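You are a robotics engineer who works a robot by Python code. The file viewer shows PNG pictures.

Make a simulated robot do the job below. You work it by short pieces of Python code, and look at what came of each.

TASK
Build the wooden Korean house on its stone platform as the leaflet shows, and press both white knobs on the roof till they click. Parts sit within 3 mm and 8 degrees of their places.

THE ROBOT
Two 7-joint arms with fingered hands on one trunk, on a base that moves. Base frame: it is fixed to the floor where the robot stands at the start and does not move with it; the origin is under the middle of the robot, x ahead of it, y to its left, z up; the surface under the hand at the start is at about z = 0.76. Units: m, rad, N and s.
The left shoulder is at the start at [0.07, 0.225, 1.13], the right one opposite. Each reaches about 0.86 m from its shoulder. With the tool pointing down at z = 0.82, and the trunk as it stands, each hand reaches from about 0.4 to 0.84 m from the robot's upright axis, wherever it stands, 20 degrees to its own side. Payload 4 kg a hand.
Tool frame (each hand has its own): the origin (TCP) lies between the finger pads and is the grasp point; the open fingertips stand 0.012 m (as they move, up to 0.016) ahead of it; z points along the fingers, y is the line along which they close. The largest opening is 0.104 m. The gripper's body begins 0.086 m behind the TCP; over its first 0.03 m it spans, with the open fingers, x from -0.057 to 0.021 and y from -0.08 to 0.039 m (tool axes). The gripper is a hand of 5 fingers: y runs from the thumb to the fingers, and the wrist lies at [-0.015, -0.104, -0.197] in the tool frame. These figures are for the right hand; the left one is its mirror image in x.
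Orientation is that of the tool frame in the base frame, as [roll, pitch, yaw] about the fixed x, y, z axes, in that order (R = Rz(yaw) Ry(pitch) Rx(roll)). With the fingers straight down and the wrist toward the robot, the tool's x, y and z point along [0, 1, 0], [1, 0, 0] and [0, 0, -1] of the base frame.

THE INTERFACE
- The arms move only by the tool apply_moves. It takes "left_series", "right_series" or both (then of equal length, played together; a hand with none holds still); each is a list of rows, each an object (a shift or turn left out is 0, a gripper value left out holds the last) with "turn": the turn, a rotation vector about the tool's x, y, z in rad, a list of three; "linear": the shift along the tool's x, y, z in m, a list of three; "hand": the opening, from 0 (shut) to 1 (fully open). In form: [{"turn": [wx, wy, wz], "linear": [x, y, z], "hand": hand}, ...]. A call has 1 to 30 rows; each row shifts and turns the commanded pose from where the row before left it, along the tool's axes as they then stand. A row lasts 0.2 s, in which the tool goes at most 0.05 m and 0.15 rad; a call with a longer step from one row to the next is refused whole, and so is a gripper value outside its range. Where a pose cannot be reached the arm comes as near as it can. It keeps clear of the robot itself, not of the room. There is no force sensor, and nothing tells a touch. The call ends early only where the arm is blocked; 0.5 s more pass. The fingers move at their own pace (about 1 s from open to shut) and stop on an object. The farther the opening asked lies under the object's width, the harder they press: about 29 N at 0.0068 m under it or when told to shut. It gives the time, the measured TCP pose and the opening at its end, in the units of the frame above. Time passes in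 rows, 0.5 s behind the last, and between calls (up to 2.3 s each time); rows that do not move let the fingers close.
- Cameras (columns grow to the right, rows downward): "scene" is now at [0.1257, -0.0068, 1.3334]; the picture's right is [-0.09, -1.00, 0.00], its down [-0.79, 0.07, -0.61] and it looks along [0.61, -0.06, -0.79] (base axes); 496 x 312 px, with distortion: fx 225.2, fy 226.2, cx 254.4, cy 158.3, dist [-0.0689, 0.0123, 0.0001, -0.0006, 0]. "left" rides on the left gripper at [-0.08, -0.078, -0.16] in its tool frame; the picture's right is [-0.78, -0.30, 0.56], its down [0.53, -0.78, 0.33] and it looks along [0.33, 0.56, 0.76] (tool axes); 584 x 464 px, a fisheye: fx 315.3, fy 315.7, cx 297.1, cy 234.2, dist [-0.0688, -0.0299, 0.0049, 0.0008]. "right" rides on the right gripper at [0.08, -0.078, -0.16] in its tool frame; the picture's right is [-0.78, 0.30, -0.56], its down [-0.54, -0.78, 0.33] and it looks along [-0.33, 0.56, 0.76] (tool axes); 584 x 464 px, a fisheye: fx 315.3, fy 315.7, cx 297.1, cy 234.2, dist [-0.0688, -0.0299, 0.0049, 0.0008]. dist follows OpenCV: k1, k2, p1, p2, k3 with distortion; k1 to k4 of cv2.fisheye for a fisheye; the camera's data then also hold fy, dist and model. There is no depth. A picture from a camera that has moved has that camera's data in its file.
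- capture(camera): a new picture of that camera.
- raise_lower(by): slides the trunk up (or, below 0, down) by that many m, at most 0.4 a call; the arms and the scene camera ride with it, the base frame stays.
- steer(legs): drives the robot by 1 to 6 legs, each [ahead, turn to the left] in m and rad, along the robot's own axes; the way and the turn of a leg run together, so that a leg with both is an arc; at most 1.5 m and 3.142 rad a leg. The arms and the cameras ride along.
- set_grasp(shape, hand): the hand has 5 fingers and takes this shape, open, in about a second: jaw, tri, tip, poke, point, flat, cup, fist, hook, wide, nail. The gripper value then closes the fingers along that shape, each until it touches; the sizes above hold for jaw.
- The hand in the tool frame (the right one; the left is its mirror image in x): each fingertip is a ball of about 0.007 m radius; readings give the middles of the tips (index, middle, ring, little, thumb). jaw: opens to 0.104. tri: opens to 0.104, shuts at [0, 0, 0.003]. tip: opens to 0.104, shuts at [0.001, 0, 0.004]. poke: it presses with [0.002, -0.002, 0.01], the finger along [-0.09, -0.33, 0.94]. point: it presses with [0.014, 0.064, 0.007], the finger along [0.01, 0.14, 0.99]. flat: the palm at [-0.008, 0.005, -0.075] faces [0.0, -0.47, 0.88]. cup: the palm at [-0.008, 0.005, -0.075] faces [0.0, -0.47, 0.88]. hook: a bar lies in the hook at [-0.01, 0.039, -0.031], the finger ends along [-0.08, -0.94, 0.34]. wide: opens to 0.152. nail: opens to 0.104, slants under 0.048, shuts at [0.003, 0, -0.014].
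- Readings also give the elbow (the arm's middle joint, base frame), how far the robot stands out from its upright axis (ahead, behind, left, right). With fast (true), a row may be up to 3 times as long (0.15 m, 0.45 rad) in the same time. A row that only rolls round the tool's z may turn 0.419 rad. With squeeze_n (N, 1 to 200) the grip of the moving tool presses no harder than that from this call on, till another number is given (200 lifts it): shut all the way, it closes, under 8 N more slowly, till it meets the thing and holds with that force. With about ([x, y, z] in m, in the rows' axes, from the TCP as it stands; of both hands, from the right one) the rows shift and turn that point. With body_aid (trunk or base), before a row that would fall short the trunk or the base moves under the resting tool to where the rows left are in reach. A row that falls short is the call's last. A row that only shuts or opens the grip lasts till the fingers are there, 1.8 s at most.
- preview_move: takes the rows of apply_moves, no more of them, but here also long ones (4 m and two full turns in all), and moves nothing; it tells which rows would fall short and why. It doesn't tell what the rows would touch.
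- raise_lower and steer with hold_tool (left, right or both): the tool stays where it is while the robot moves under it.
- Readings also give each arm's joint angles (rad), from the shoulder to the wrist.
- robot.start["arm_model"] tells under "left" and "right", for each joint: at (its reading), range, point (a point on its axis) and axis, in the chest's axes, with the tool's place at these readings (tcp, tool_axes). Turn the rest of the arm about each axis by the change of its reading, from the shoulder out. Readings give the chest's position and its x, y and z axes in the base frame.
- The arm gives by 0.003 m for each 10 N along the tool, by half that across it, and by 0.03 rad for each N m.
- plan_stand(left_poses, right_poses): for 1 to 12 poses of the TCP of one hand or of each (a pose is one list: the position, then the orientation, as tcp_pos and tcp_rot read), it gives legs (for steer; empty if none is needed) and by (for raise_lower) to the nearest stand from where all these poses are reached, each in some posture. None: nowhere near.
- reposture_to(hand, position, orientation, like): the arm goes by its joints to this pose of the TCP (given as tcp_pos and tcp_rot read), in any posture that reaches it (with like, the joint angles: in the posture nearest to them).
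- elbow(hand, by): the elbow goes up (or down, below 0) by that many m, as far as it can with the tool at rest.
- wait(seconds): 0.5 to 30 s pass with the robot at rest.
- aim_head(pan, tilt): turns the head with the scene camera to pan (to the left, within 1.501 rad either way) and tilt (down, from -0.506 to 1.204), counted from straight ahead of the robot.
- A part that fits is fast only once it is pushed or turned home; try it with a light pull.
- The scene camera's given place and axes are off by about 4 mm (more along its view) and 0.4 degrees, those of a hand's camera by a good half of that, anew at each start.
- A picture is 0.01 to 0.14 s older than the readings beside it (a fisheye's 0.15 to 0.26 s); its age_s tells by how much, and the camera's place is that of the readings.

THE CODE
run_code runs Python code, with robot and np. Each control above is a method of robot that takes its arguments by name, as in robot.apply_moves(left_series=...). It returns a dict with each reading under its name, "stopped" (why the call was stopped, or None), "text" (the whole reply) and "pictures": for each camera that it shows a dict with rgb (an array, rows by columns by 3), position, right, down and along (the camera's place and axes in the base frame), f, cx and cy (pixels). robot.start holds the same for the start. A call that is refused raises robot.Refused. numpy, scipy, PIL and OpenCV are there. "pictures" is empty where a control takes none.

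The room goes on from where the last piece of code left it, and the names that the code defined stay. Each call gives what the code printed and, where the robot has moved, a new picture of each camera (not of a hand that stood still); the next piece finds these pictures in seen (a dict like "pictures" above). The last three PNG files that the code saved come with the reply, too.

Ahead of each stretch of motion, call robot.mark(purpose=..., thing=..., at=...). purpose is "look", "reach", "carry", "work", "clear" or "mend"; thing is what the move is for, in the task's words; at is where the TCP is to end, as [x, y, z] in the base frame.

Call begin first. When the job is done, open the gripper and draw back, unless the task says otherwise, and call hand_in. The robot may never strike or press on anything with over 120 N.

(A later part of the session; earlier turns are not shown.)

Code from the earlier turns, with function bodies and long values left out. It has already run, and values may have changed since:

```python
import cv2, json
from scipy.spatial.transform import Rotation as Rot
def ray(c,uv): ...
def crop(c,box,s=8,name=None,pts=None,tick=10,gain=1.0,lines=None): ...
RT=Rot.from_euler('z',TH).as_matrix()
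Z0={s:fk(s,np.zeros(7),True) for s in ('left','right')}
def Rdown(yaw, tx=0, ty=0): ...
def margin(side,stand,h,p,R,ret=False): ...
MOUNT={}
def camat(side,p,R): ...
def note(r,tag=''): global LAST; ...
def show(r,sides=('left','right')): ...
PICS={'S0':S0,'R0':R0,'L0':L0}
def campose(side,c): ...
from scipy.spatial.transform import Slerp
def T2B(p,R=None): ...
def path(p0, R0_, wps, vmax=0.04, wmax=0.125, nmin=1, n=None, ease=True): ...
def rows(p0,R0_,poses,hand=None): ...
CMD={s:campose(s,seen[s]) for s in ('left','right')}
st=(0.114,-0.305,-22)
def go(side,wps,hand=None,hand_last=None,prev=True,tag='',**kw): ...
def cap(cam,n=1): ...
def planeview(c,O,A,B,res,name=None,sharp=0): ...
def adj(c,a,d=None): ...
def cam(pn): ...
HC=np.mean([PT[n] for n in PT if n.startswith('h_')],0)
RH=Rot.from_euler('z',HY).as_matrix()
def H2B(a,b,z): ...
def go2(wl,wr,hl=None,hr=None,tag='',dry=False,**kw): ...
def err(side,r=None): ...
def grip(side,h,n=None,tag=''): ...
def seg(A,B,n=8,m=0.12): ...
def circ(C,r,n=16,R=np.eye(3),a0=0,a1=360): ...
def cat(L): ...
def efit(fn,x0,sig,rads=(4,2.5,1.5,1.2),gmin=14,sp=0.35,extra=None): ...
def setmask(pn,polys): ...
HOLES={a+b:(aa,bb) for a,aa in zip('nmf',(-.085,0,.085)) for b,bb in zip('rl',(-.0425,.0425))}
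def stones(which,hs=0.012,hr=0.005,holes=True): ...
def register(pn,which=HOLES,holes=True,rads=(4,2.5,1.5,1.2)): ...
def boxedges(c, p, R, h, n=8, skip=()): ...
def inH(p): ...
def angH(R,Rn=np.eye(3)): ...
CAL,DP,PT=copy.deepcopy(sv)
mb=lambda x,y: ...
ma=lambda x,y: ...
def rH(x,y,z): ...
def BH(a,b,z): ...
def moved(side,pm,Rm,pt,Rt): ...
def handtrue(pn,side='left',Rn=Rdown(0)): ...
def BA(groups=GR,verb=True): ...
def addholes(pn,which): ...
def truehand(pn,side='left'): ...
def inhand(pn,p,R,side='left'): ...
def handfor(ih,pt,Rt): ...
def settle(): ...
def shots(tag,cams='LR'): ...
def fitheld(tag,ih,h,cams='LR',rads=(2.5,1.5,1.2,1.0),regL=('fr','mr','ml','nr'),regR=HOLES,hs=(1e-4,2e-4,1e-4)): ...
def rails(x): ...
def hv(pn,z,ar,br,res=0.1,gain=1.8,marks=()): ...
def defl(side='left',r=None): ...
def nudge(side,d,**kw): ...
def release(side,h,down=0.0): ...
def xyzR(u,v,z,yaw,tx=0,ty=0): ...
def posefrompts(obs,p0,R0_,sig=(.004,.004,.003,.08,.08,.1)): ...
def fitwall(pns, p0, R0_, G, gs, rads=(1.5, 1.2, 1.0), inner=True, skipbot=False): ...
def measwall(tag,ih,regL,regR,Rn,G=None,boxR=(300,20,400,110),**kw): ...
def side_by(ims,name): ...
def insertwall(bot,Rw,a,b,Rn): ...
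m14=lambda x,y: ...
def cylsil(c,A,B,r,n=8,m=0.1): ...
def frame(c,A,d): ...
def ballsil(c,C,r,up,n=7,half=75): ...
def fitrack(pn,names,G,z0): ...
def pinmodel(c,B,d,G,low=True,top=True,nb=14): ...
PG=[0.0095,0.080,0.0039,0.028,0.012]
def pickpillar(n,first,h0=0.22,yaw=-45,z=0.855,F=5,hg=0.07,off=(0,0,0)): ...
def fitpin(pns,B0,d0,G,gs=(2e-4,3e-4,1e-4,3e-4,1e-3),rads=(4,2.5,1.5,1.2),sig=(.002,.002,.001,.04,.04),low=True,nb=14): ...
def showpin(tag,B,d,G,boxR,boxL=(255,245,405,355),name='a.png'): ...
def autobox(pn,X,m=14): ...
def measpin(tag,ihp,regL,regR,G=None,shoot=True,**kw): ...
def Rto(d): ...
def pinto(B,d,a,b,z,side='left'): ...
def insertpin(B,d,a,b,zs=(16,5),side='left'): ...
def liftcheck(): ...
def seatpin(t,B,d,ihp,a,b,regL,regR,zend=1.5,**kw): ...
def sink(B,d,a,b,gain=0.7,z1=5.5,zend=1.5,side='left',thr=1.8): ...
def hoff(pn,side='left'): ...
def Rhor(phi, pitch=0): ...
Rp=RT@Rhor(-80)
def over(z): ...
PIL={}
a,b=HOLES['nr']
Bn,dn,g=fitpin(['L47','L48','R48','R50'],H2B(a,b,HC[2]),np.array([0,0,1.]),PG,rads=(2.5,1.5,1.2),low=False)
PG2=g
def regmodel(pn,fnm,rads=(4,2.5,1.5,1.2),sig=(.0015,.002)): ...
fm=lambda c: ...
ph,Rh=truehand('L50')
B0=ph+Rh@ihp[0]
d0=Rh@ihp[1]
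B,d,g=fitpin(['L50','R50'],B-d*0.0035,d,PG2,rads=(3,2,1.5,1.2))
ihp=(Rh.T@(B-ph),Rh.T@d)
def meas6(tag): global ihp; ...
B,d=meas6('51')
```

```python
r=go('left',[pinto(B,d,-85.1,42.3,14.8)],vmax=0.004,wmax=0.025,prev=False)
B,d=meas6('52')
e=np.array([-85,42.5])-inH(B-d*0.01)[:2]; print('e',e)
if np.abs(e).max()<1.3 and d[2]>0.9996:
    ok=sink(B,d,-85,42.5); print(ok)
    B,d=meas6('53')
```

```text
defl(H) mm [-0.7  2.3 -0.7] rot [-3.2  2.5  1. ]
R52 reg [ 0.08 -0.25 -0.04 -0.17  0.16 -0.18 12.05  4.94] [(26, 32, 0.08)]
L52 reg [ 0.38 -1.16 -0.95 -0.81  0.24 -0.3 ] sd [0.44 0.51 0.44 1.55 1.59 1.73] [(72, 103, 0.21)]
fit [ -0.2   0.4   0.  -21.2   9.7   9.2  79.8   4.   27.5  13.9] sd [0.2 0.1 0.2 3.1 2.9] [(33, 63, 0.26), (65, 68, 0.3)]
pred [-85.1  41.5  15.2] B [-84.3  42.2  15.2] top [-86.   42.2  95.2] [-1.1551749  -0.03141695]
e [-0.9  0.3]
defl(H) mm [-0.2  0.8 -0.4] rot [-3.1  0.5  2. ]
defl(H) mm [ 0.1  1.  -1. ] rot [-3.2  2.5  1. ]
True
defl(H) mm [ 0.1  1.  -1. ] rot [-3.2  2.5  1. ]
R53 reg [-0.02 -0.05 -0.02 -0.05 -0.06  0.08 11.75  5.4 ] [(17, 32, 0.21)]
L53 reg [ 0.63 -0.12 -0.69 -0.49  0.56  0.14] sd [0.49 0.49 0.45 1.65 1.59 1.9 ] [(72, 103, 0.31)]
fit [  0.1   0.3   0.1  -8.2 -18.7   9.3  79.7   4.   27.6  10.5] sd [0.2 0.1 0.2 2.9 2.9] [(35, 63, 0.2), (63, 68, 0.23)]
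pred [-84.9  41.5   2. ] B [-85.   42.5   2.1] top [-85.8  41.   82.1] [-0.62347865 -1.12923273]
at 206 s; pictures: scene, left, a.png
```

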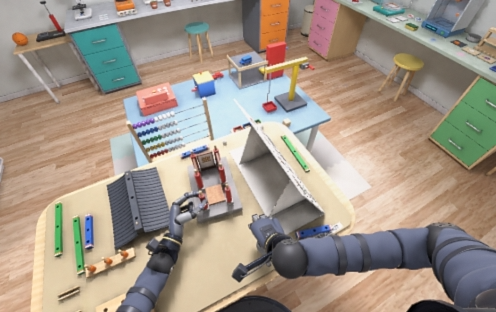

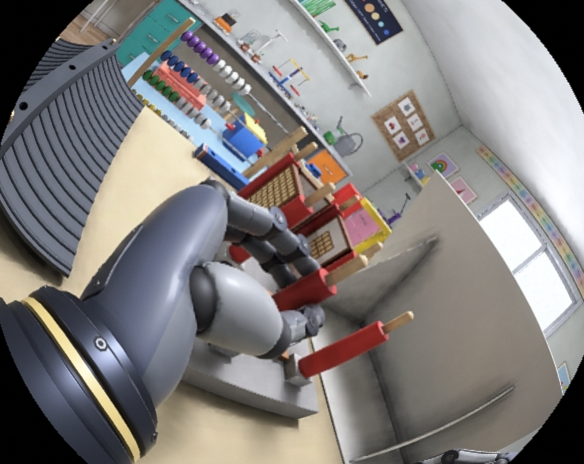

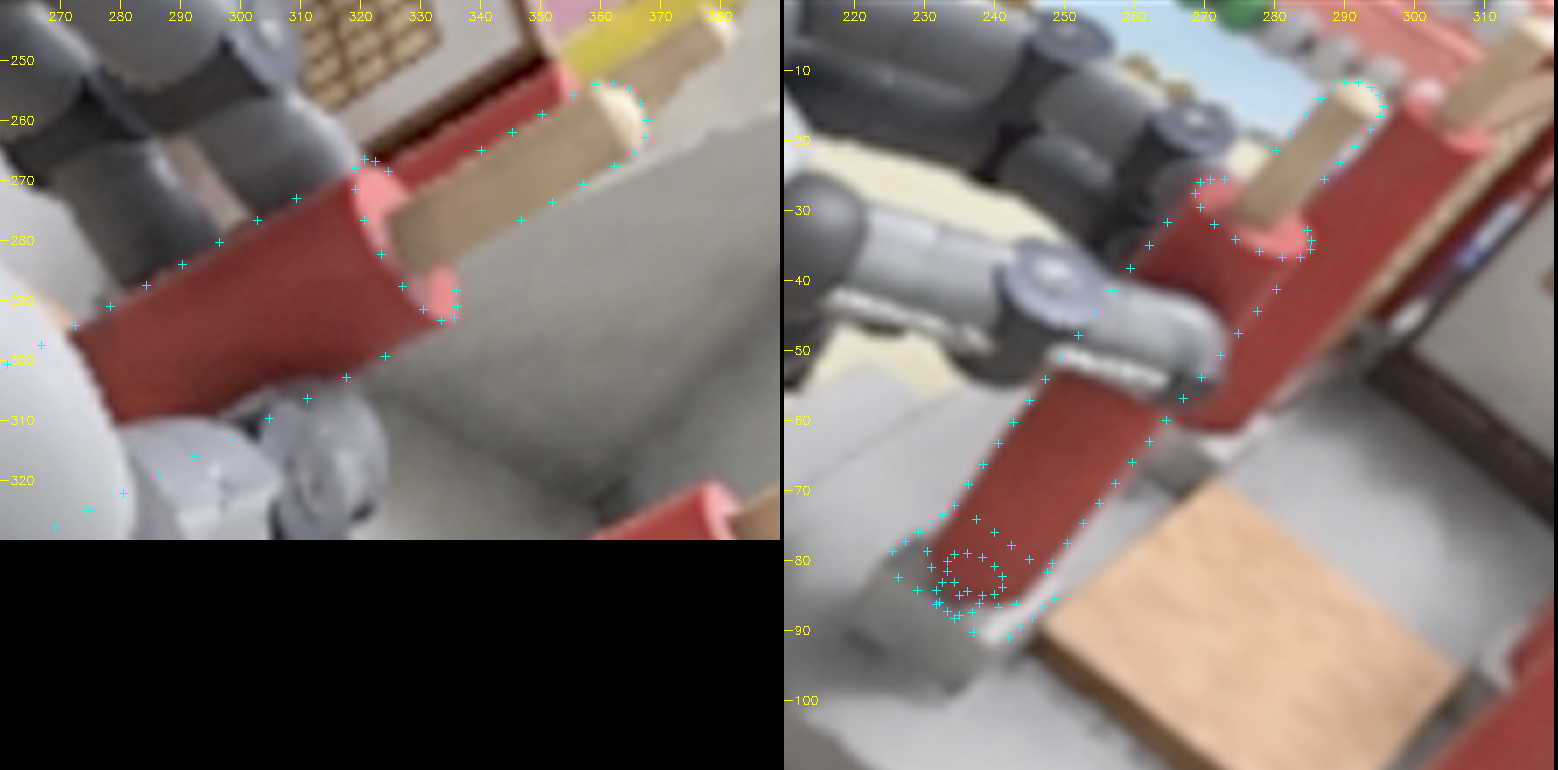

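```python
p0,R0_,pts,axs=Z0['left']; print('upper',np.linalg.norm(pts[3]-pts[1]),'fore',np.linalg.norm(pts[5]-pts[3]),'wrist in tool',R0_.T@(pts[5]-p0))
def mg(side,stand,h,p,R): 
    m=margin(side,stand,h,p,R); return round(float(m),2)
HT=RT.T@HC; hy=-8.85
def HTp(a,b,z): return RT.T@BH(a,b,z)
tasks={'g2+90':('left',[0.791,0.126,0.78],Rdown(90.7)),'g2-90':('left',[0.791,0.126,0.78],Rdown(-89.3)),
'back':('left',HTp(0,-42.5,90),Rdown(-90+hy)),'backhi':('left',HTp(0,-42.5,135),Rdown(-90+hy)),
'b2':('left',[0.895,-0.419,0.782],Rdown(0,-10)),'b1+':('left',[0.725,0.022,0.782],Rdown(87)),'b1-':('left',[0.725,0.022,0.782],Rdown(-93)),
'bfar':('left',HTp(85,0,125),Rdown(hy)),'bmid':('left',HTp(0,0,125),Rdown(hy)),
'post':('left',[0.584,0.014,0.80],Rdown(-45)),'postn':('left',HTp(-85,0,140),Rdown(-60)),'postf':('left',HTp(85,0,140),Rdown(-60)),
'g1-':('left',[0.699,0.061,0.78],Rdown(-88)),'g1+':('left',[0.699,0.061,0.78],Rdown(92)),'ridge':('left',HTp(0,0,165),Rdown(-90+hy)),'roof':('left',[0.754,-0.152,0.822],Rdown(-90)),'roofp':('left',HTp(0,0,200),Rdown(-90+hy)),
'g3':('right',[0.698,-0.799,0.78],Rdown(87)),'frontR':('right',HTp(0,42.5,90),Rdown(90+hy)),'frontRh':('right',HTp(0,42.5,135),Rdown(90+hy)),'b3':('right',[0.377,-0.666,0.782],Rdown(-15)),'bnearR':('right',HTp(-85,0,125),Rdown(hy)),
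'obsR':('right',[0.44,-0.45,0.90],Rdown(15,15))}
print('%-22s'%'',' '.join('%6s'%k[:6] for k in tasks))
for stand in [(0.114,-0.305,-22),(0.114,-0.305,-45),(0.114,-0.305,25),(0.114,-0.41,-45),(0.114,-0.41,-22),(0.114,-0.41,10),(0.114,-0.41,30),(0.114,-0.46,20)]:
    for h in (1.32,1.24,1.16):
        print('%-22s'%(str(stand[1:])+str(h)),' '.join('%6.2f'%mg(t[0],stand,h,t[1],t[2]) for t in tasks.values()))
PICS['S53']=cap('scene',3)
side_by([crop(PICS['S53'],(215,200,325,300),7,gain=1.4),crop(PICS['S53'],(125,180,225,290),7,gain=1.4)],'a.png')
```

```text
upper 0.33056710014580126 fore 0.3106706524309831 wrist in tool [ 0.01505084 -0.10443146 -0.19727959]
                        g2+90  g2-90   back backhi     b2    b1+    b1-   bfar   bmid   post  postn  postf    g1-    g1+  ridge   roof  roofp     g3 frontR frontR     b3 bnearR   obsR
(-0.305, -22)1.32        0.06  -1.00   0.78   0.89  -1.00   0.62  -0.14   0.82   0.75   0.74   0.60   0.86   0.09   0.59   1.01   0.55   1.04  -1.00  -1.00   0.15   0.60   0.57   0.32
(-0.305, -22)1.24        0.54  -1.00   0.92   0.94  -1.00   0.54   0.48   0.83   0.71   0.66   0.49   0.97   0.55   0.52   1.00   0.81   0.97  -1.00   0.25   0.29   0.35   0.58   0.12
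(-0.305, -22)1.16        0.61  -1.00   0.96   0.97  -1.00   0.49   0.71   0.75   0.65   0.50   0.44   1.01   0.71   0.45   0.92   0.87   0.88  -1.00   0.31   0.32   0.14   0.58  -0.03
(-0.305, -45)1.32        0.41  -1.00   0.96   0.87   0.05   0.64   0.14   0.81   0.53   0.54   0.31   0.90   0.13   0.60   0.78   0.80   0.74  -1.00  -1.00  -1.00   0.83   0.11   0.55
(-0.305, -45)1.24        0.74  -1.00   0.81   0.76   0.51   0.54   0.57   0.70   0.41   0.52   0.18   0.80   0.51   0.59   0.70   0.71   0.68  -1.00  -1.00  -1.00   0.59   0.11   0.37
(-0.305, -45)1.16        0.87  -1.00   0.73   0.71   0.73   0.57   0.41   0.64   0.35   0.45   0.13   0.75   0.38   0.62   0.68   0.62   0.69  -1.00  -1.00  -1.00   0.41   0.11   0.25
(-0.305, 25)1.32        -1.00  -1.00  -1.00  -1.00  -1.00  -1.00  -1.00  -1.00  -0.30   0.72   0.08  -1.00  -1.00  -1.00  -1.00  -1.00  -1.00  -1.00   0.94   0.85   0.32   0.24   0.08
(-0.305, 25)1.24        -1.00  -1.00  -1.00  -1.00  -1.00  -1.00  -1.00  -1.00  -0.22   0.97   0.10  -1.00  -1.00  -1.00  -1.00  -1.00  -1.00  -1.00   0.79   0.74   0.21   0.09  -0.19
(-0.305, 25)1.16        -1.00  -1.00  -1.00  -1.00  -1.00  -1.00  -1.00  -1.00  -0.20   1.02   0.10  -1.00  -1.00   0.10  -1.00  -1.00  -1.00   0.06   0.71   0.69   0.05   0.01  -0.44
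(-0.41, -45)1.32        -1.00  -1.00   0.84   0.75   0.41   0.76  -1.00   0.65   0.37   0.60   0.22   0.80  -1.00   0.78   0.70   0.54   0.66  -1.00  -1.00  -1.00   0.74  -0.14   0.52
(-0.41, -45)1.24         0.34  -1.00   0.69   0.64   0.73   0.73  -1.00   0.53   0.23   0.47   0.09   0.70  -1.00   0.76   0.62   0.60   0.60  -1.00  -1.00  -1.00   0.50  -0.15   0.44
(-0.41, -45)1.16         0.61  -1.00   0.61   0.59   0.91   0.77   0.20   0.47   0.17   0.38   0.03   0.66   0.09   0.80   0.59   0.49   0.60  -1.00  -1.00  -1.00   0.31  -0.16   0.32
(-0.41, -22)1.32        -1.00  -1.00   1.00   1.07  -1.00   0.68  -1.00   0.93   0.65   0.75   0.45   1.04  -1.00   0.69   1.00   0.34   0.95  -1.00  -1.00  -1.00   0.53   0.28   0.42
(-0.41, -22)1.24         0.17  -1.00   1.01   0.96  -0.08   0.71  -1.00   0.86   0.53   0.67   0.33   1.01  -1.00   0.70   0.91   0.65   0.89  -1.00  -0.06   0.02   0.28   0.28   0.23
(-0.41, -22)1.16         0.50  -1.00   0.93   0.91   0.37   0.57   0.23   0.78   0.47   0.55   0.28   0.97   0.25   0.60   0.87   0.75   0.82  -1.00   0.05   0.06   0.06   0.28   0.10
(-0.41, 10)1.32         -1.00  -1.00  -1.00   0.16  -1.00  -1.00  -1.00   0.21   0.45   0.74   0.71  -0.06  -1.00  -1.00   0.32  -1.00   0.36  -1.00   0.91   0.97   0.39   0.55   0.19
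(-0.41, 10)1.24         -1.00  -1.00   0.23   0.27  -1.00   0.22  -1.00   0.28   0.48   0.99   0.73   0.26  -1.00   0.31   0.38  -1.00   0.39   0.28   0.99   1.02   0.11   0.46  -0.04
(-0.41, 10)1.16         -1.00  -1.00   0.29   0.30  -1.00   0.52  -1.00   0.30   0.49   1.01   0.74   0.29  -1.00   0.59   0.40  -1.00   0.39   0.57   1.02   1.00  -0.15   0.40  -0.22
(-0.41, 30)1.32         -1.00  -1.00  -1.00  -1.00  -1.00  -1.00  -1.00  -1.00  -0.04   0.21   0.24  -1.00  -1.00  -1.00  -1.00  -1.00  -1.00   0.00   0.91   0.82   0.40   0.32   0.10
(-0.41, 30)1.24         -1.00  -1.00  -1.00  -1.00  -1.00  -1.00  -1.00  -1.00  -0.00   0.59   0.26  -1.00  -1.00  -1.00  -1.00  -1.00  -1.00   0.51   0.77   0.71   0.13   0.18  -0.16
(-0.41, 30)1.16         -1.00  -1.00  -1.00  -1.00  -1.00  -1.00  -1.00  -1.00   0.01   0.79   0.27  -1.00  -1.00  -1.00  -1.00  -1.00  -1.00   0.60   0.68   0.66  -0.12   0.11  -0.39
(-0.46, 20)1.32         -1.00  -1.00  -1.00  -1.00  -1.00  -1.00  -1.00   0.02   0.35   0.30   0.60  -1.00  -1.00  -1.00  -1.00  -1.00  -0.02   0.27   1.03   1.04   0.37   0.49   0.21
(-0.46, 20)1.24         -1.00  -1.00  -1.00   0.00  -1.00  -1.00  -1.00   0.12   0.38   0.64   0.62  -1.00  -1.00  -1.00   0.13  -1.00   0.15   0.65   0.98   0.93   0.08   0.43  -0.02
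(-0.46, 20)1.16         -1.00  -1.00   0.05   0.07  -1.00  -1.00  -1.00   0.15   0.39   0.84   0.63  -1.00  -1.00  -0.06   0.15  -1.00   0.14   0.76   0.90   0.88  -0.18   0.37  -0.19
at 206 s; pictures: a.png
```

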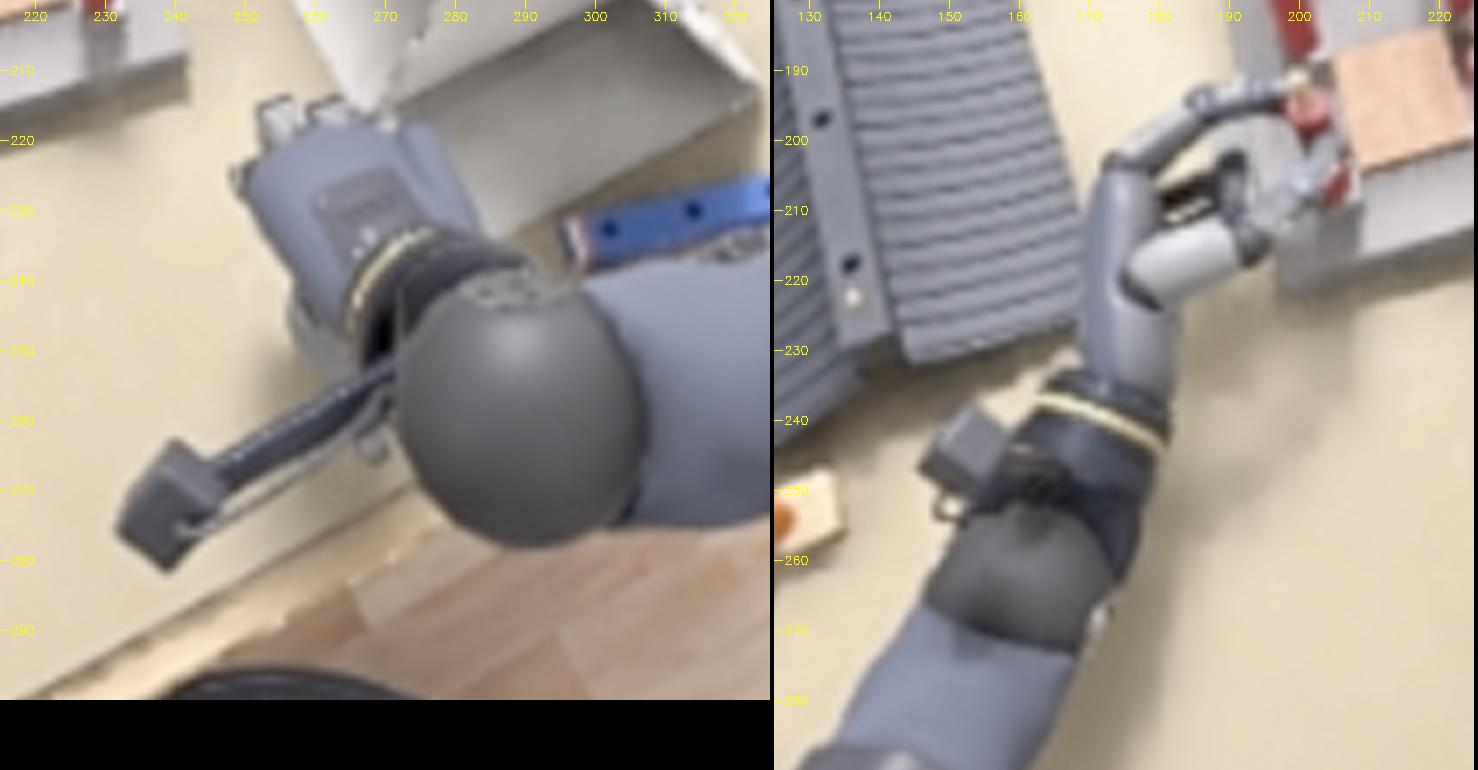

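```python
p,R=CMD['left']; c=cam('S53')
def toolview(c,p,R,x,name=None):
    res=0.0003; im=planeview(c,p+R@np.array([x,0.08,0.03]),R@np.array([0,-0.26,0]),R@np.array([0,0,-0.30]),res); im=np.ascontiguousarray((255*(im/255.)**(1/1.4)).astype(np.uint8))
    for y in range(-160,81,20):
        u=int((0.08-y*1e-3)/res); cv2.line(im,(u,0),(u,im.shape[0]),(255,255,0),1); cv2.putText(im,str(y),(u+2,12),0,0.4,(255,0,0),1)
    for z in range(-260,31,20):
        u=int((0.03-z*1e-3)/res); cv2.line(im,(0,u),(im.shape[1],u),(255,255,0),1); cv2.putText(im,str(z),(2,u-2),0,0.4,(255,0,0),1)
    return im
side_by([toolview(c,p,R,0.005)],'a.png')
```

```text
at 206 s; pictures: a.png
```

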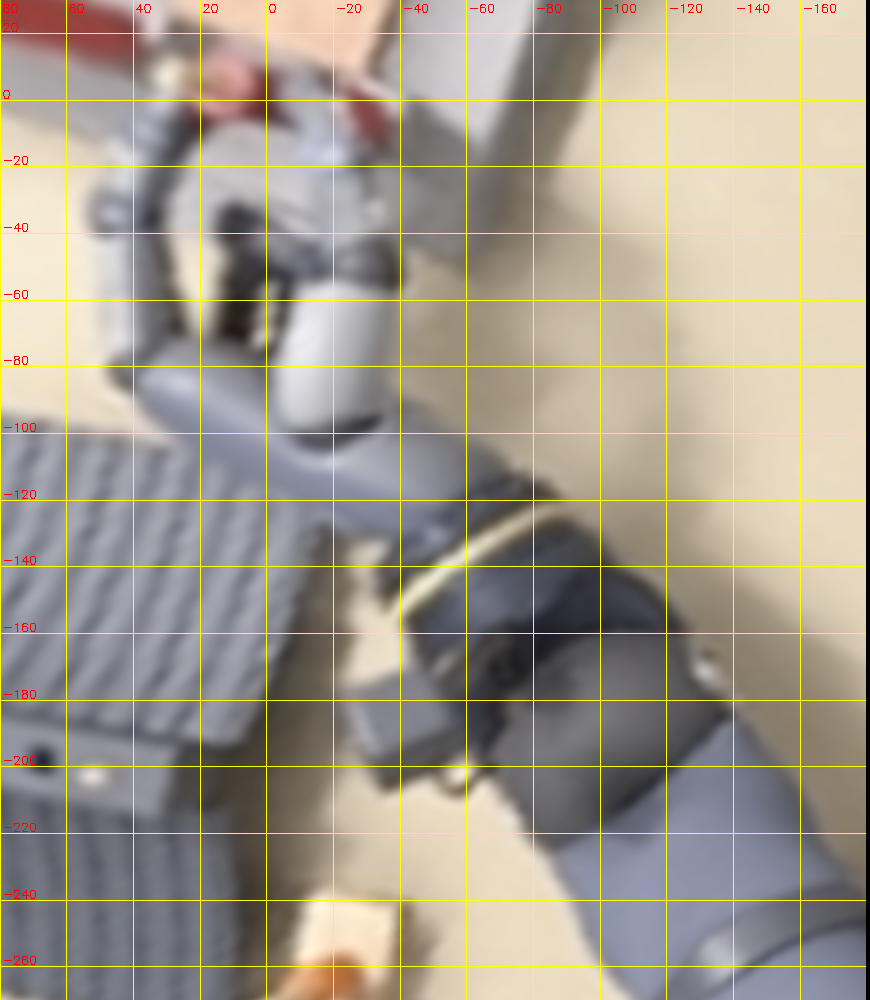

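```python
from scipy.spatial import cKDTree
def handballs(side,o=0.034):
    D=(o-0.013)/2; L=[]
    def ch(pts,n=3):
        for a,b in zip(pts[:-1],pts[1:]):
            for t in np.linspace(0,1,n+1): L.append(np.array(a)*(1-t)+np.array(b)*t)
    for x in (-0.008,0.009): ch([(x,o/2+.007,.004,.007),(x,.033+.65*D,-.033,.009),(x,.031,-.082,.011)])
    for x in (0.028,0.046): ch([(x,.031,-.082,.011),(x,.01,-.043,.01)])
    ch([(0,-o/2-.007,.003,.007),(0,-.026-.75*D,-.02,.009),(0,-.03-.45*D,-.05,.012),(0,-.027,-.085,.019)])
    for x in (-0.004,0.018,0.04): ch([(x,.022,-.088,.014),(x,-.045,-.113,.018)])
    ch([(.015,-.062,-.138,.032),(.015,-.08,-.165,.036),(.015,-.104,-.197,.04)]); ch([(-.084,-.085,-.17,.02),(-.06,-.082,-.168,.008),(-.02,-.08,-.165,.008)])
    L=np.array(L)
    if side=='right': L[:,0]*=-1
    return L
def grid(O,A,B,s=0.004):
    O,A,B=[np.array(k,float) for k in (O,A,B)]
    return (O+np.linspace(0,1,int(np.linalg.norm(A)/s)+2)[:,None,None]*A+np.linspace(0,1,int(np.linalg.norm(B)/s)+2)[None,:,None]*B).reshape(-1,3)
def boxpts(c,h,yaw=0):
    R=Rot.from_euler('z',yaw,degrees=True).as_matrix(); h=np.array(h,float); L=[]
    for k in range(3):
        i,j=(k+1)%3,(k+2)%3
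        for s in (-1,1):
            O=-h.copy();O[k]=s*h[k];A=np.zeros(3);B=np.zeros(3);A[i]=2*h[i];B[j]=2*h[j];L.append(grid(O,A,B,0.003))
    return np.vstack(L)@R.T+np.array(c)
def gus(u):
    g=grid((0,0,0),(0,1,0),(0,0,1),0.015)[:,1:]; g=g[g.sum(1)<=1]; return np.array([u,-0.752,0.77])+g[:,:1]*np.array([0,0.19,0])+g[:,1:]*np.array([0,0.155,0.261])
OB={'leaflet':np.vstack([grid((0.418,-0.754,0.768),(0.424,0,0),(0,0.157,0.263)),gus(0.488),gus(0.767),grid((0.418,-0.754,0.772),(0.424,0,0),(0,0.197,0))])}
def hbox(a,b,z,h): return boxpts(HTp(a,b,z),np.array(h)*1e-3,hy)
OB['house']=np.vstack([hbox(0,0,-28,(119,79,14))]+[hbox(a,b,40,(9,9,40)) for a in (-85,0,85) for b in (-42.5,42.5)]+[hbox(a,b,94,(4,4,14)) for a in (-85,0,85) for b in (-42.5,42.5)]+[hbox(42.5,0,38,(45,45,38))])
OB['greens']=np.vstack([hbox(0,b,86,(105,10,6)) for b in (-42.5,42.5)])
OB['posts']=np.vstack([boxpts((0.584,v,0.80),(.008,.008,.027)) for v in (-0.086,-0.0365,0.0136)])
OB['roof0']=np.vstack([boxpts((0.754,-0.152,0.815),(.122,.011,.011)),grid((0.63,-0.163,0.812),(0.25,0,0),(0,-0.09,-0.037)),grid((0.63,-0.141,0.812),(0.25,0,0),(0,0.09,-0.037))])
OB['g1']=boxpts((0.6987,0.0607,0.774),(.105,.01,.006),2.3); OB['b1']=boxpts((0.725,0.0215,0.777),(.0615,.01,.009),-3.2)
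TREE={k:cKDTree(v) for k,v in OB.items()}
def clear(side,p,R,o=0.034,which=None,elbow=None):
    hb=handballs(side,o); P=np.array(p)+hb[:,:3]@R.T; rr=hb[:,3]
    if elbow is not None:
        W=np.array(p)+R@np.array([0.015 if side=='left' else -0.015,-.104,-.197]); P=np.vstack([P,np.linspace(W,elbow,12)]); rr=np.r_[rr,np.linspace(.04,.055,12)]
    out={}
    for k in (which or TREE):
        dd=TREE[k].query(P)[0]-rr; i=dd.argmin()
        if dd[i]<0.06: out[k]=(int(round(dd[i]*1e3)),'arm' if i>=len(hb) else tuple(int(v) for v in np.round(hb[i,:3]*1e3)))
    return out
for k in ('g2+90','back','b2','b1+','g3','frontR','b3'):
    t=tasks[k]; print(k,clear(*t))
for stand in [(0.114,-0.305,25),(0.114,-0.305,40),(0.114,-0.38,25),(0.114,-0.41,20)]:
  for h in (1.24,1.16,1.10):
    for ty in (0,-8):
        R=Rdown(87,0,ty); r=margin('right',stand,h,[0.698,-0.799,0.78],R,True)
        print(stand,h,ty,r if r==-1 else (round(r[0],2),np.round(r[1],2),np.round(r[2],2),clear('right',[0.698,-0.799,0.78],R,elbow=r[2])))
```

```text
g2+90 {'g1': (16, (0, -31, -12)), 'b1': (57, (0, -34, -20))}
back {'house': (4, (0, -24, 3)), 'greens': (7, (-8, 24, 4))}
b2 {'house': (37, (15, -74, -156)), 'greens': (31, (15, -62, -138))}
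b1+ {'roof0': (38, (0, -31, -12)), 'g1': (-2, (9, 24, 4)), 'b1': (7, (0, -24, 3))}
g3 {'leaflet': (14, (8, 24, 4))}
frontR {'house': (4, (0, -24, 3)), 'greens': (7, (8, 24, 4))}
b3 {'leaflet': (7, (-9, 31, -82))}
(0.114, -0.305, 25) 1.24 0 -1
(0.114, -0.305, 25) 1.24 -8 -1
(0.114, -0.305, 25) 1.16 0 (np.float64(0.06), array([ 1.2 ,  1.  ,  2.42,  0.41, -1.62, -1.71, -2.54]), array([ 0.53, -0.67,  1.09]), {'leaflet': (14, (8, 24, 4))})
(0.114, -0.305, 25) 1.16 -8 (np.float64(0.35), array([ 0.09,  1.41, -0.55,  0.7 ,  2.49, -1.36, -2.21]), array([ 0.43, -0.76,  1.1 ]), {'leaflet': (14, (8, 24, 4))})
(0.114, -0.305, 25) 1.1 0 (np.float64(0.29), array([ 0.98,  1.47, -1.48,  0.64,  2.53, -1.53, -2.09]), array([ 0.45, -0.76,  1.07]), {'leaflet': (14, (8, 24, 4))})
(0.114, -0.305, 25) 1.1 -8 (np.float64(0.5), array([-0.58,  1.44,  0.32,  0.85,  2.33, -1.43, -2.07]), array([ 0.41, -0.78,  1.06]), {'leaflet': (14, (8, 24, 4))})
(0.114, -0.305, 40) 1.24 0 -1
(0.114, -0.305, 40) 1.24 -8 -1
(0.114, -0.305, 40) 1.16 0 -1
(0.114, -0.305, 40) 1.16 -8 (np.float64(0.24), array([ 0.27,  1.56, -1.97,  0.59, -2.5 , -1.46, -2.7 ]), array([ 0.52, -0.69,  1.14]), {'leaflet': (14, (8, 24, 4))})
(0.114, -0.305, 40) 1.1 0 (np.float64(0.19), array([ 1.97,  1.46,  2.34,  0.54, -2.33, -1.66, -2.58]), array([ 0.54, -0.67,  1.1 ]), {'leaflet': (14, (8, 24, 4))})
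(0.114, -0.305, 40) 1.1 -8 (np.float64(0.41), array([ 1.83,  1.97, -2.12,  0.76,  2.36, -1.51, -2.19]), array([ 0.43, -0.74,  1.06]), {'leaflet': (14, (8, 24, 4))})
(0.114, -0.38, 25) 1.24 0 (np.float64(0.33), array([ 0.45,  1.25, -0.99,  0.68,  2.46, -1.27, -2.1 ]), array([ 0.46, -0.81,  1.14]), {'leaflet': (14, (8, 24, 4))})
(0.114, -0.38, 25) 1.24 -8 (np.float64(0.52), array([-0.04,  1.23, -0.31,  0.87,  2.24, -1.17, -2.09]), array([ 0.42, -0.83,  1.12]), {'leaflet': (14, (8, 24, 4))})
(0.114, -0.38, 25) 1.16 0 (np.float64(0.6), array([-0.01,  1.38, -0.31,  0.95,  2.26, -1.34, -1.88]), array([ 0.43, -0.84,  1.09]), {'leaflet': (14, (8, 24, 4))})
(0.114, -0.38, 25) 1.16 -8 (np.float64(0.72), array([-0.41,  1.25,  0.28,  1.1 ,  2.06, -1.29, -1.87]), array([ 0.39, -0.85,  1.06]), {'leaflet': (14, (8, 24, 4))})
(0.114, -0.38, 25) 1.1 0 (np.float64(0.61), array([-0.44,  1.44,  0.21,  1.07,  2.23, -1.4 , -1.77]), array([ 0.41, -0.85,  1.06]), {'leaflet': (14, (8, 24, 4))})
(0.114, -0.38, 25) 1.1 -8 (np.float64(0.58), array([-0.52,  1.23,  0.57,  1.21,  1.95, -1.43, -1.73]), array([ 0.37, -0.85,  1.01]), {'leaflet': (14, (8, 24, 4))})
(0.114, -0.41, 20) 1.24 0 (np.float64(0.45), array([ 0.68,  1.19, -1.2 ,  0.8 ,  2.39, -1.19, -1.98]), array([ 0.45, -0.85,  1.14]), {'leaflet': (14, (8, 24, 4))})
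(0.114, -0.41, 20) 1.24 -8 (np.float64(0.63), array([ 0.25,  1.2 , -0.59,  0.98,  2.17, -1.11, -1.97]), array([ 0.41, -0.87,  1.12]), {'leaflet': (14, (8, 24, 4))})
(0.114, -0.41, 20) 1.16 0 (np.float64(0.69), array([ 0.37,  1.29, -0.58,  1.04,  2.11, -1.32, -1.74]), array([ 0.41, -0.88,  1.07]), {'leaflet': (14, (8, 24, 4))})
(0.114, -0.41, 20) 1.16 -8 (np.float64(0.77), array([-0.03,  1.25, -0.1 ,  1.19,  2.  , -1.24, -1.76]), array([ 0.38, -0.89,  1.05]), {'leaflet': (14, (8, 24, 4))})
(0.114, -0.41, 20) 1.1 0 (np.float64(0.67), array([ 0.45,  1.42, -0.66,  1.15,  2.19, -1.34, -1.66]), array([ 0.41, -0.89,  1.05]), {'leaflet': (14, (8, 24, 4))})
(0.114, -0.41, 20) 1.1 -8 (np.float64(0.75), array([-0.19,  1.37,  0.07,  1.29,  2.08, -1.26, -1.68]), array([ 0.37, -0.9 ,  1.03]), {'leaflet': (14, (8, 24, 4))})
at 206 s; pictures: none, as the robot has not moved
```

```python
def aimpose(side,cpos_T,tgt,px,R0_,roll=0):
    # rotate hand about the camera so that tgt is seen at px
    cp=RT@np.array(cpos_T); c=camat(side,np.zeros(3),R0_); v0=ray(c,px); v1=tgt-cp; v1/=np.linalg.norm(v1)
    ax=np.cross(v0,v1); R=Rot.from_rotvec(v1*np.radians(roll)).as_matrix()@Rot.from_rotvec(ax/np.linalg.norm(ax)*np.arccos(v0@v1)).as_matrix()@R0_
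    return cp-R@MOUNT[side][0],R
for cp in [(0.33,-0.39,1.02),(0.36,-0.40,1.02),(0.38,-0.40,1.03)]:
  for px in [(250,110),(220,110)]:
    for roll in (-20,0,20):
        p,R=aimpose('right',cp,BH(0,0,110),px,CMD['right'][1],roll); pT,RT_=RT.T@p,RT.T@R
        print(cp,px,roll,np.round(pT,3),np.round(np.degrees(Rot.from_matrix(R@CMD['right'][1].T).magnitude())),[mg('right',s,h,pT,RT_) for s in (st,(0.114,-0.41,-35)) for h in (1.32,1.24)],clear('right',pT,RT_,0.03,['leaflet','house','greens']))
```

```text
(0.33, -0.39, 1.02) (250, 110) -20 [ 0.462 -0.508  0.938] 32.0 [0.29, 0.09, 0.53, 0.36] {'leaflet': (55, (-46, 10, -43))}
(0.33, -0.39, 1.02) (250, 110) 0 [ 0.455 -0.487  0.907] 25.0 [0.36, 0.13, 0.57, 0.38] {}
(0.33, -0.39, 1.02) (250, 110) 20 [ 0.452 -0.456  0.883] 32.0 [0.44, 0.2, 0.62, 0.43] {}
(0.33, -0.39, 1.02) (220, 110) -20 [ 0.461 -0.516  0.949] 35.0 [0.28, 0.08, 0.52, 0.34] {'leaflet': (50, (-46, 17, -56))}
(0.33, -0.39, 1.02) (220, 110) 0 [ 0.453 -0.498  0.914] 28.0 [0.35, 0.13, 0.57, 0.37] {'leaflet': (53, (-46, 31, -82))}
(0.33, -0.39, 1.02) (220, 110) 20 [ 0.448 -0.469  0.887] 35.0 [0.43, 0.19, 0.62, 0.43] {}
(0.36, -0.4, 1.02) (250, 110) -20 [ 0.492 -0.514  0.934] 31.0 [0.36, 0.17, 0.54, 0.43] {'leaflet': (37, (-46, 10, -43))}
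(0.36, -0.4, 1.02) (250, 110) 0 [ 0.484 -0.493  0.903] 23.0 [0.42, 0.21, 0.58, 0.45] {'leaflet': (39, (-46, 10, -43))}
(0.36, -0.4, 1.02) (250, 110) 20 [ 0.48  -0.463  0.88 ] 31.0 [0.5, 0.26, 0.59, 0.49] {'leaflet': (47, (-46, 31, -82))}
(0.36, -0.4, 1.02) (220, 110) -20 [ 0.491 -0.523  0.945] 33.0 [0.35, 0.15, 0.54, 0.41] {'leaflet': (33, (-46, 10, -43))}
(0.36, -0.4, 1.02) (220, 110) 0 [ 0.482 -0.505  0.91 ] 27.0 [0.41, 0.19, 0.58, 0.43] {'leaflet': (35, (-46, 10, -43))}
(0.36, -0.4, 1.02) (220, 110) 20 [ 0.476 -0.475  0.883] 33.0 [0.48, 0.25, 0.59, 0.48] {'leaflet': (45, (-46, 31, -82))}
(0.38, -0.4, 1.03) (250, 110) -20 [ 0.508 -0.515  0.938] 29.0 [0.39, 0.21, 0.5, 0.43] {'leaflet': (40, (-46, 10, -43))}
(0.38, -0.4, 1.03) (250, 110) 0 [ 0.498 -0.494  0.907] 21.0 [0.43, 0.23, 0.54, 0.48] {'leaflet': (37, (-46, 10, -43)), 'greens': (58, (8, 22, 4))}
(0.38, -0.4, 1.03) (250, 110) 20 [ 0.493 -0.463  0.884] 29.0 [0.5, 0.28, 0.56, 0.52] {'leaflet': (42, (-46, 31, -82)), 'greens': (56, (8, 28, -8))}
(0.38, -0.4, 1.03) (220, 110) -20 [ 0.507 -0.523  0.949] 31.0 [0.37, 0.19, 0.5, 0.43] {'leaflet': (33, (-46, 10, -43))}
(0.38, -0.4, 1.03) (220, 110) 0 [ 0.497 -0.505  0.915] 24.0 [0.42, 0.22, 0.55, 0.47] {'leaflet': (29, (-46, 10, -43))}
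(0.38, -0.4, 1.03) (220, 110) 20 [ 0.489 -0.476  0.888] 31.0 [0.48, 0.26, 0.56, 0.51] {'leaflet': (37, (-46, 31, -82))}
at 206 s; pictures: none, as the robot has not moved
```

```python
def pathclear(side,wps,o=0.034,which=None,start=None,**kw):
    ps=path(*(start or CMD[side]),wps,vmax=0.01,wmax=0.05); best={}
    for i,(p,R) in enumerate(ps):
        for k,v in clear(side,RT.T@p,RT.T@R,o,which).items():
            if k not in best or v[0]<best[k][0]: best[k]=v+(round(i/len(ps),2),)
    return best
p,R=CMD['left']; pb=p-[0,0,0.0012]-R[:,2]*0.045+[0,0,0.004]
Rup=RT@Rdown(85); Rm=Slerp([0,1],Rot.from_matrix([R,Rup]))([0.12,0.6]).as_matrix()
wl=[(T2B([0.60,-0.285,0.92]),Rm[0]),(T2B([0.64,-0.15,0.98]),Rm[1]),(T2B([0.73,0.04,0.99]),Rup)]
OBSR=aimpose('right',(0.37,-0.40,1.02),BH(0,0,110),(250,110),CMD['right'][1],20)
print(pathclear('left',wl,start=(pb,R),which=['house','roof0','posts']),pathclear('right',[OBSR],0.1,['leaflet','house']))
robot.mark(purpose='clear',thing='front pillar',at=list(map(float,pb)))
release('left',0.32,0.0012); go('left',[(pb,R)],vmax=0.02,prev=False)
robot.mark(purpose='reach',thing='green beam',at=list(map(float,T2B([0.791,0.126,0.78]))))
r=go2(wl,[OBSR],hr=0.3)
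if r: 
    r=note(robot.raise_lower(by=-0.08,hold_tool='right')); show(r)
```

```text
{'house': (34, (0, -24, 3), 0.0), 'roof0': (38, (46, 31, -82), 0.0)} {'leaflet': (43, (-46, 31, -82), 0.92), 'house': (43, (8, 57, 4), 0.92)}
left [0.6686, 0.2958, 0.9091] T [0.7299 0.0416 0.9091] [3.14, -0.002, -2.874] 0.0343 q [0.332, 0.923, -0.206, 1.632, 0.328, -2.012, 1.833] elb [0.438 0.088 1.057]
right [0.6194, -0.2638, 0.8782] T [ 0.487  -0.4649  0.8782] [2.775, -0.33, 1.715] 0.0316 q [0.504, 0.637, -1.403, 2.234, -0.367, -1.222, 1.627] elb [ 0.156 -0.761  1.   ]
t 214.5 [0.2128, -0.2423, -0.026] [0.2147, -0.2466, 1.2408]
at 214 s; pictures: scene, right, left
```

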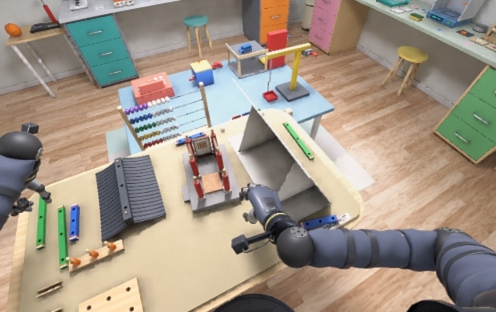

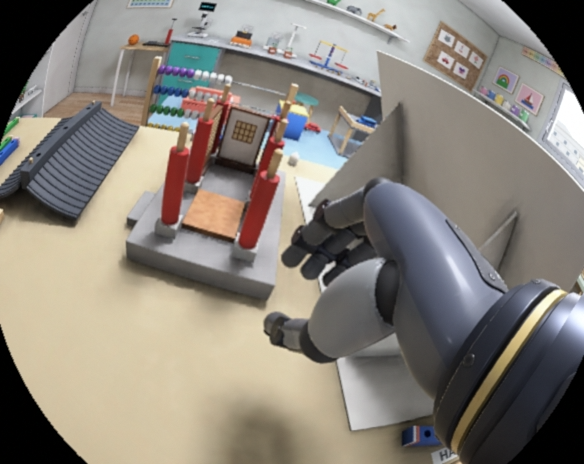

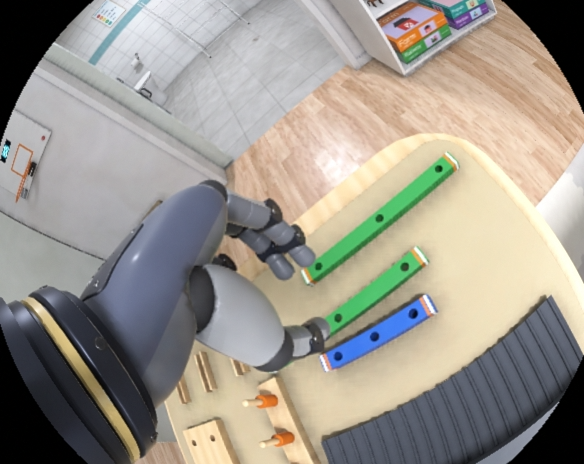

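```python
CMD['left']=(CMD['left'][0]-[0,0,0.0805],CMD['left'][1])
shots('54','LRS'); err('left'); err('right')
def Rz(a): return Rot.from_euler('z',a,degrees=True).as_matrix()
def beammodel(c,p,R,G,holes=(-1,0,1),sil=True,xr=None,nper=0.006):
    # G: half length, half width, half height, hole pitch, hole radius ; p centre, R: x along
    h=np.array(G[:3]); L=[]
    for e in boxedges(c,p,R,h):
        if sil and not e[5] and e[2]!=0: continue
        if e[2]==0 and not e[5] and sil: continue
        A,B=e[0].copy(),e[1].copy()
        if e[2]==0:
            A[0]+=0.008;B[0]-=0.008
            if xr: A[0]=max(A[0],xr[0]);B[0]=min(B[0],xr[1])
            L.append(seg(p+R@A,p+R@B,16,0.02))
        elif not xr or xr[0]<=A[0]<=xr[1]: L.append(seg(p+R@A,p+R@B,3,0.25))
    if (R.T@(c['position']-p))[2]>h[2]+0.02:
        for k in holes: L.append(circ(p+R@np.array([k*G[3],0,h[2]]),G[4],12,R))
    return L
def fitbeam(pns,p0,R0_,G,sig=(.003,.003,.002,.03,.03,.03),gs=(1e-5,)*5,rads=(4,2.5,1.5,1.2),opts={},**kw):
    cs=[cam(p) for p in pns]
    def pose(x): return p0+x[:3],R0_@Rot.from_rotvec(x[3:6]).as_matrix()
    cache={}
    def fn(x):
        p,R=pose(x); out=[]
        for c,pn in zip(cs,pns):
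            if pn not in cache: cache[pn]=cat(beammodel(dict(c,position=R0_.T@(c['position']-p0)),np.zeros(3),np.eye(3),G,**opts.get(pn,{})))+(cat(beammodel(dict(c,position=R0_.T@(c['position']-p0)),np.zeros(3),np.eye(3),G,**opts.get(pn,{})))[0],)
            cl=dict(c,position=R0_.T@(c['position']-p0)); X,Tn=cat(beammodel(cl,np.zeros(3),np.eye(3),x[6:],**opts.get(pn,{})))
            if len(X)!=len(cache[pn][0]): X,Tn=cache[pn][:2]
            out.append((c,p+X@R.T,Tn@R.T))
        return out
    x,sd,info=efit(fn,np.r_[np.zeros(6),G],np.r_[sig,gs],rads,**kw); print('fit',np.round(x*1e3,1),'sd',np.round(sd[:6]*1e3,1),info)
    return pose(x)+(x[6:],)
GG=np.array([.105,.010,.006,.085,.0046]); GB=np.array([.0615,.010,.009,.0425,.0046])
setmask('L54',[[(0,280),(150,200),(215,175),(290,205),(318,255),(300,283),(335,320),(325,350),(270,375),(200,350),(150,440),(0,464)]])
pg2,Rg2,g=fitbeam(['L54'],T2B([0.791,0.125,0.7743]),RT@Rz(0.7),GG,sig=(.003,.003,.0003,.002,.002,.03),gs=(1e-3,5e-4,5e-4,1e-5,5e-4))
pb1,Rb1,gb=fitbeam(['L54'],T2B([0.7251,0.0215,0.7771]),RT@Rz(-3.2),GB,sig=(.003,.003,.0003,.002,.002,.03),gs=(1e-3,5e-4,5e-4,1e-5,5e-4))
print(RT.T@pg2,angH(Rg2)[2]+hy,RT.T@pb1,angH(Rb1)[2]+hy)
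c=cam('L54')
side_by([crop(c,(290,140,470,380),4,pts=np.vstack([cat(beammodel(c,pg2,Rg2,g))[0],cat(beammodel(c,pb1,Rb1,gb))[0]]))],'a.png')
register('R54',['nl','nr'],holes=False)
PIL={}
for k in ('nl','nr','ml','mr','fl','fr'):
    a,b=HOLES[k]; PIL[k]=(H2B(a,b,HC[2]),np.array([0,0,1.]))
c=cam('R54'); crop(c,(140,65,320,280),5,pts=np.vstack([cat(pinmodel(c,*PIL[k],PG2,low=False))[0] for k in PIL]),name='b.png');
```

```text
left read-cmd mm [-0.1  1.8 -0.9] fk-cmd [ 0.5  0.9 -1. ] rot mrad [ 1.8  1.8 -4.7] open 0.0343
right read-cmd mm [-1.2 -1.7 -0.7] fk-cmd [-2.3 -2.8 -0.9] rot mrad [-1.3  6.1 -1.6] open 0.0316
fit [-3.200e+00  4.000e-01  0.000e+00 -0.000e+00 -1.000e-01 -2.200e+00
  1.058e+02  8.800e+00  5.900e+00  8.500e+01  4.300e+00] sd [0.1 0.1 0.3 2.  1.9 1.5] [(76, 80, 0.08)]
fit [-2.9  0.8  0.   0.5 -0.3 -1.7 62.3  9.   8.5 42.5  4.5] sd [0.2 0.1 0.3 2.  1.9 1.6] [(80, 80, 0.07)]
[0.78817858 0.12646527 0.77431743] 0.5800000000000001 [0.72265471 0.02324845 0.77712046] -3.29
R54 reg [ 0.21 -0.37  0.21  0.3  -0.14 -0.55 12.01  5.  ] [(26, 40, 0.22)]
at 215 s; pictures: scene, a.png, b.png
```

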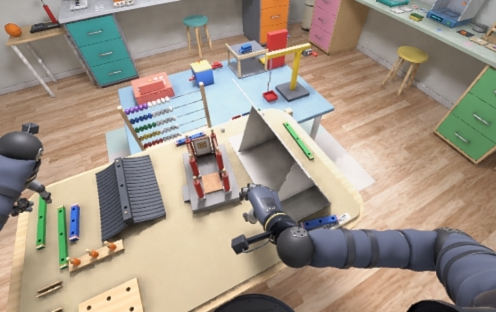

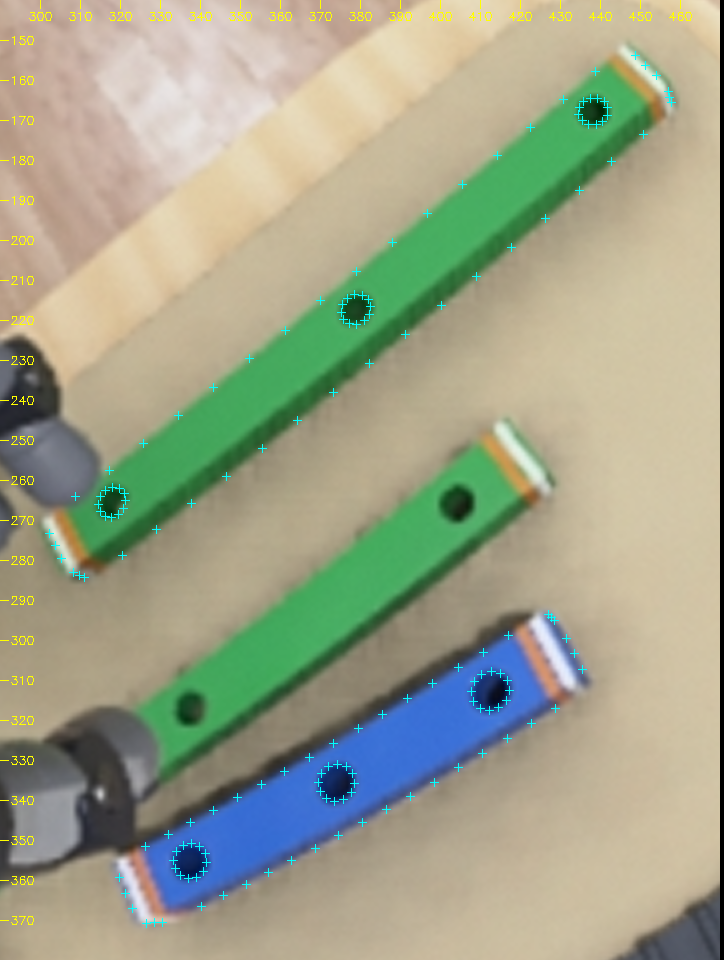

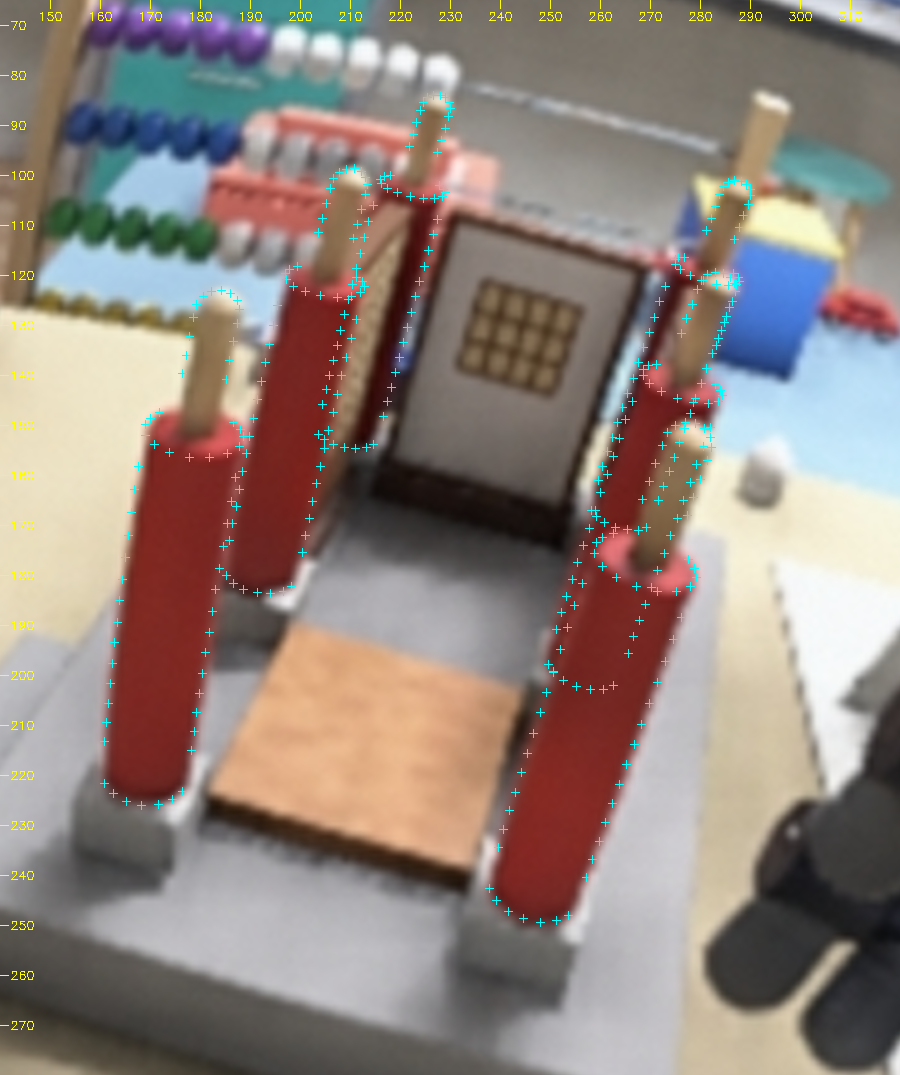

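```python
GG=np.array([.1055,.009,.006,.085,.0044]); GB=np.array([.0625,.009,.009,.0425,.0045])
def pickflat(side,pg,Rg,first=[],h=0.33,F=10,up=0.05,thing='beam',hg=0.0,lift=20):
    robot.mark(purpose='reach',thing=thing,at=list(map(float,pg)))
    wp=first+[(pg+[0,0,up],Rg),(pg+[0,0,0.018],Rg)]
    ps=path(*CMD[side],wp,vmax=0.035)+[(pg+[0,0,0.006],Rg),(pg,Rg)]
    rw=rows(*CMD[side],ps,h); pv=robot.preview_move(**{side+'_series':rw})
    if 'every row is in reach' not in pv['text']: print(pv['text']); return None
    r=note(robot.apply_moves(**{side+'_series':rw})); CMD[side]=ps[-1]; d=defl(side)
    if r['stopped'] or np.abs(d).max()>3.5 or d[2]>2.2: return None
    grip(side,hg,F); defl(side); return r
pg=T2B([0.7882,0.1250,0.780])
r=pickflat('left',pg,RT@Rdown(90.6),thing='green beam')
if r:
    robot.mark(purpose='carry',thing='green beam',at=list(map(float,BH(0,-42.5,90))))
    nudge('left',[0,0,24],vmax=0.012); shots('55','L'); print(LAST['left_opening'],LAST['left_fingertips'])
    setmask('L55',[[(0,280),(150,200),(215,175),(285,205),(318,262),(300,272),(285,300),(325,300),(328,330),(275,360),(200,350),(150,440),(0,464)]])
    ph,Rh=campose('left',cam('L55'))
    p,R,g=fitbeam(['L55'],pg2+[0,0,0.024],Rg2,GG,opts={'L55':dict(holes=(0,1),xr=(0.0,0.2))})
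    print(Rh.T@(p-ph),np.degrees(Rot.from_matrix(Rh.T@R@np.diag([-1,1,-1])).as_rotvec()))
    c=cam('L55'); crop(c,(260,130,520,340),5,pts=cat(beammodel(c,p,R,g))[0],name='a.png')
```

```text
defl(H) mm [ 2.4  2.9 -0.1] rot [ 3.5 -5.5 -4.4]
open 0.023 [[-0.0092, 0.0181, 0.0035], [0.0091, 0.0167, 0.0044], [0.0251, -0.0072, -0.0549], [0.0365, -0.0087, -0.0622], [0.0, -0.0198, 0.0028]]
defl(H) mm [2.4 3.3 0.4] rot [ 5.5 -5.2 -2.4]
0.0154 [[-0.008, 0.0126, 0.0035], [0.0097, 0.0114, 0.0028], [0.0252, -0.0052, -0.0654], [0.0365, -0.0047, -0.07], [-0.0009, -0.0171, 0.0031]]
fit [ -1.   -1.7  -0.7  25.  -12.2   4.7 105.5   9.    6.   85.    4.4] sd [ 0.1  0.2  0.3 12.4  9.1  4.3] [(55, 62, 0.19)]
[ 0.00418955 -0.00258417  0.00508576] [-1.5127537  -0.56455126 -0.60970031]
at 220 s; pictures: scene, left, a.png
```

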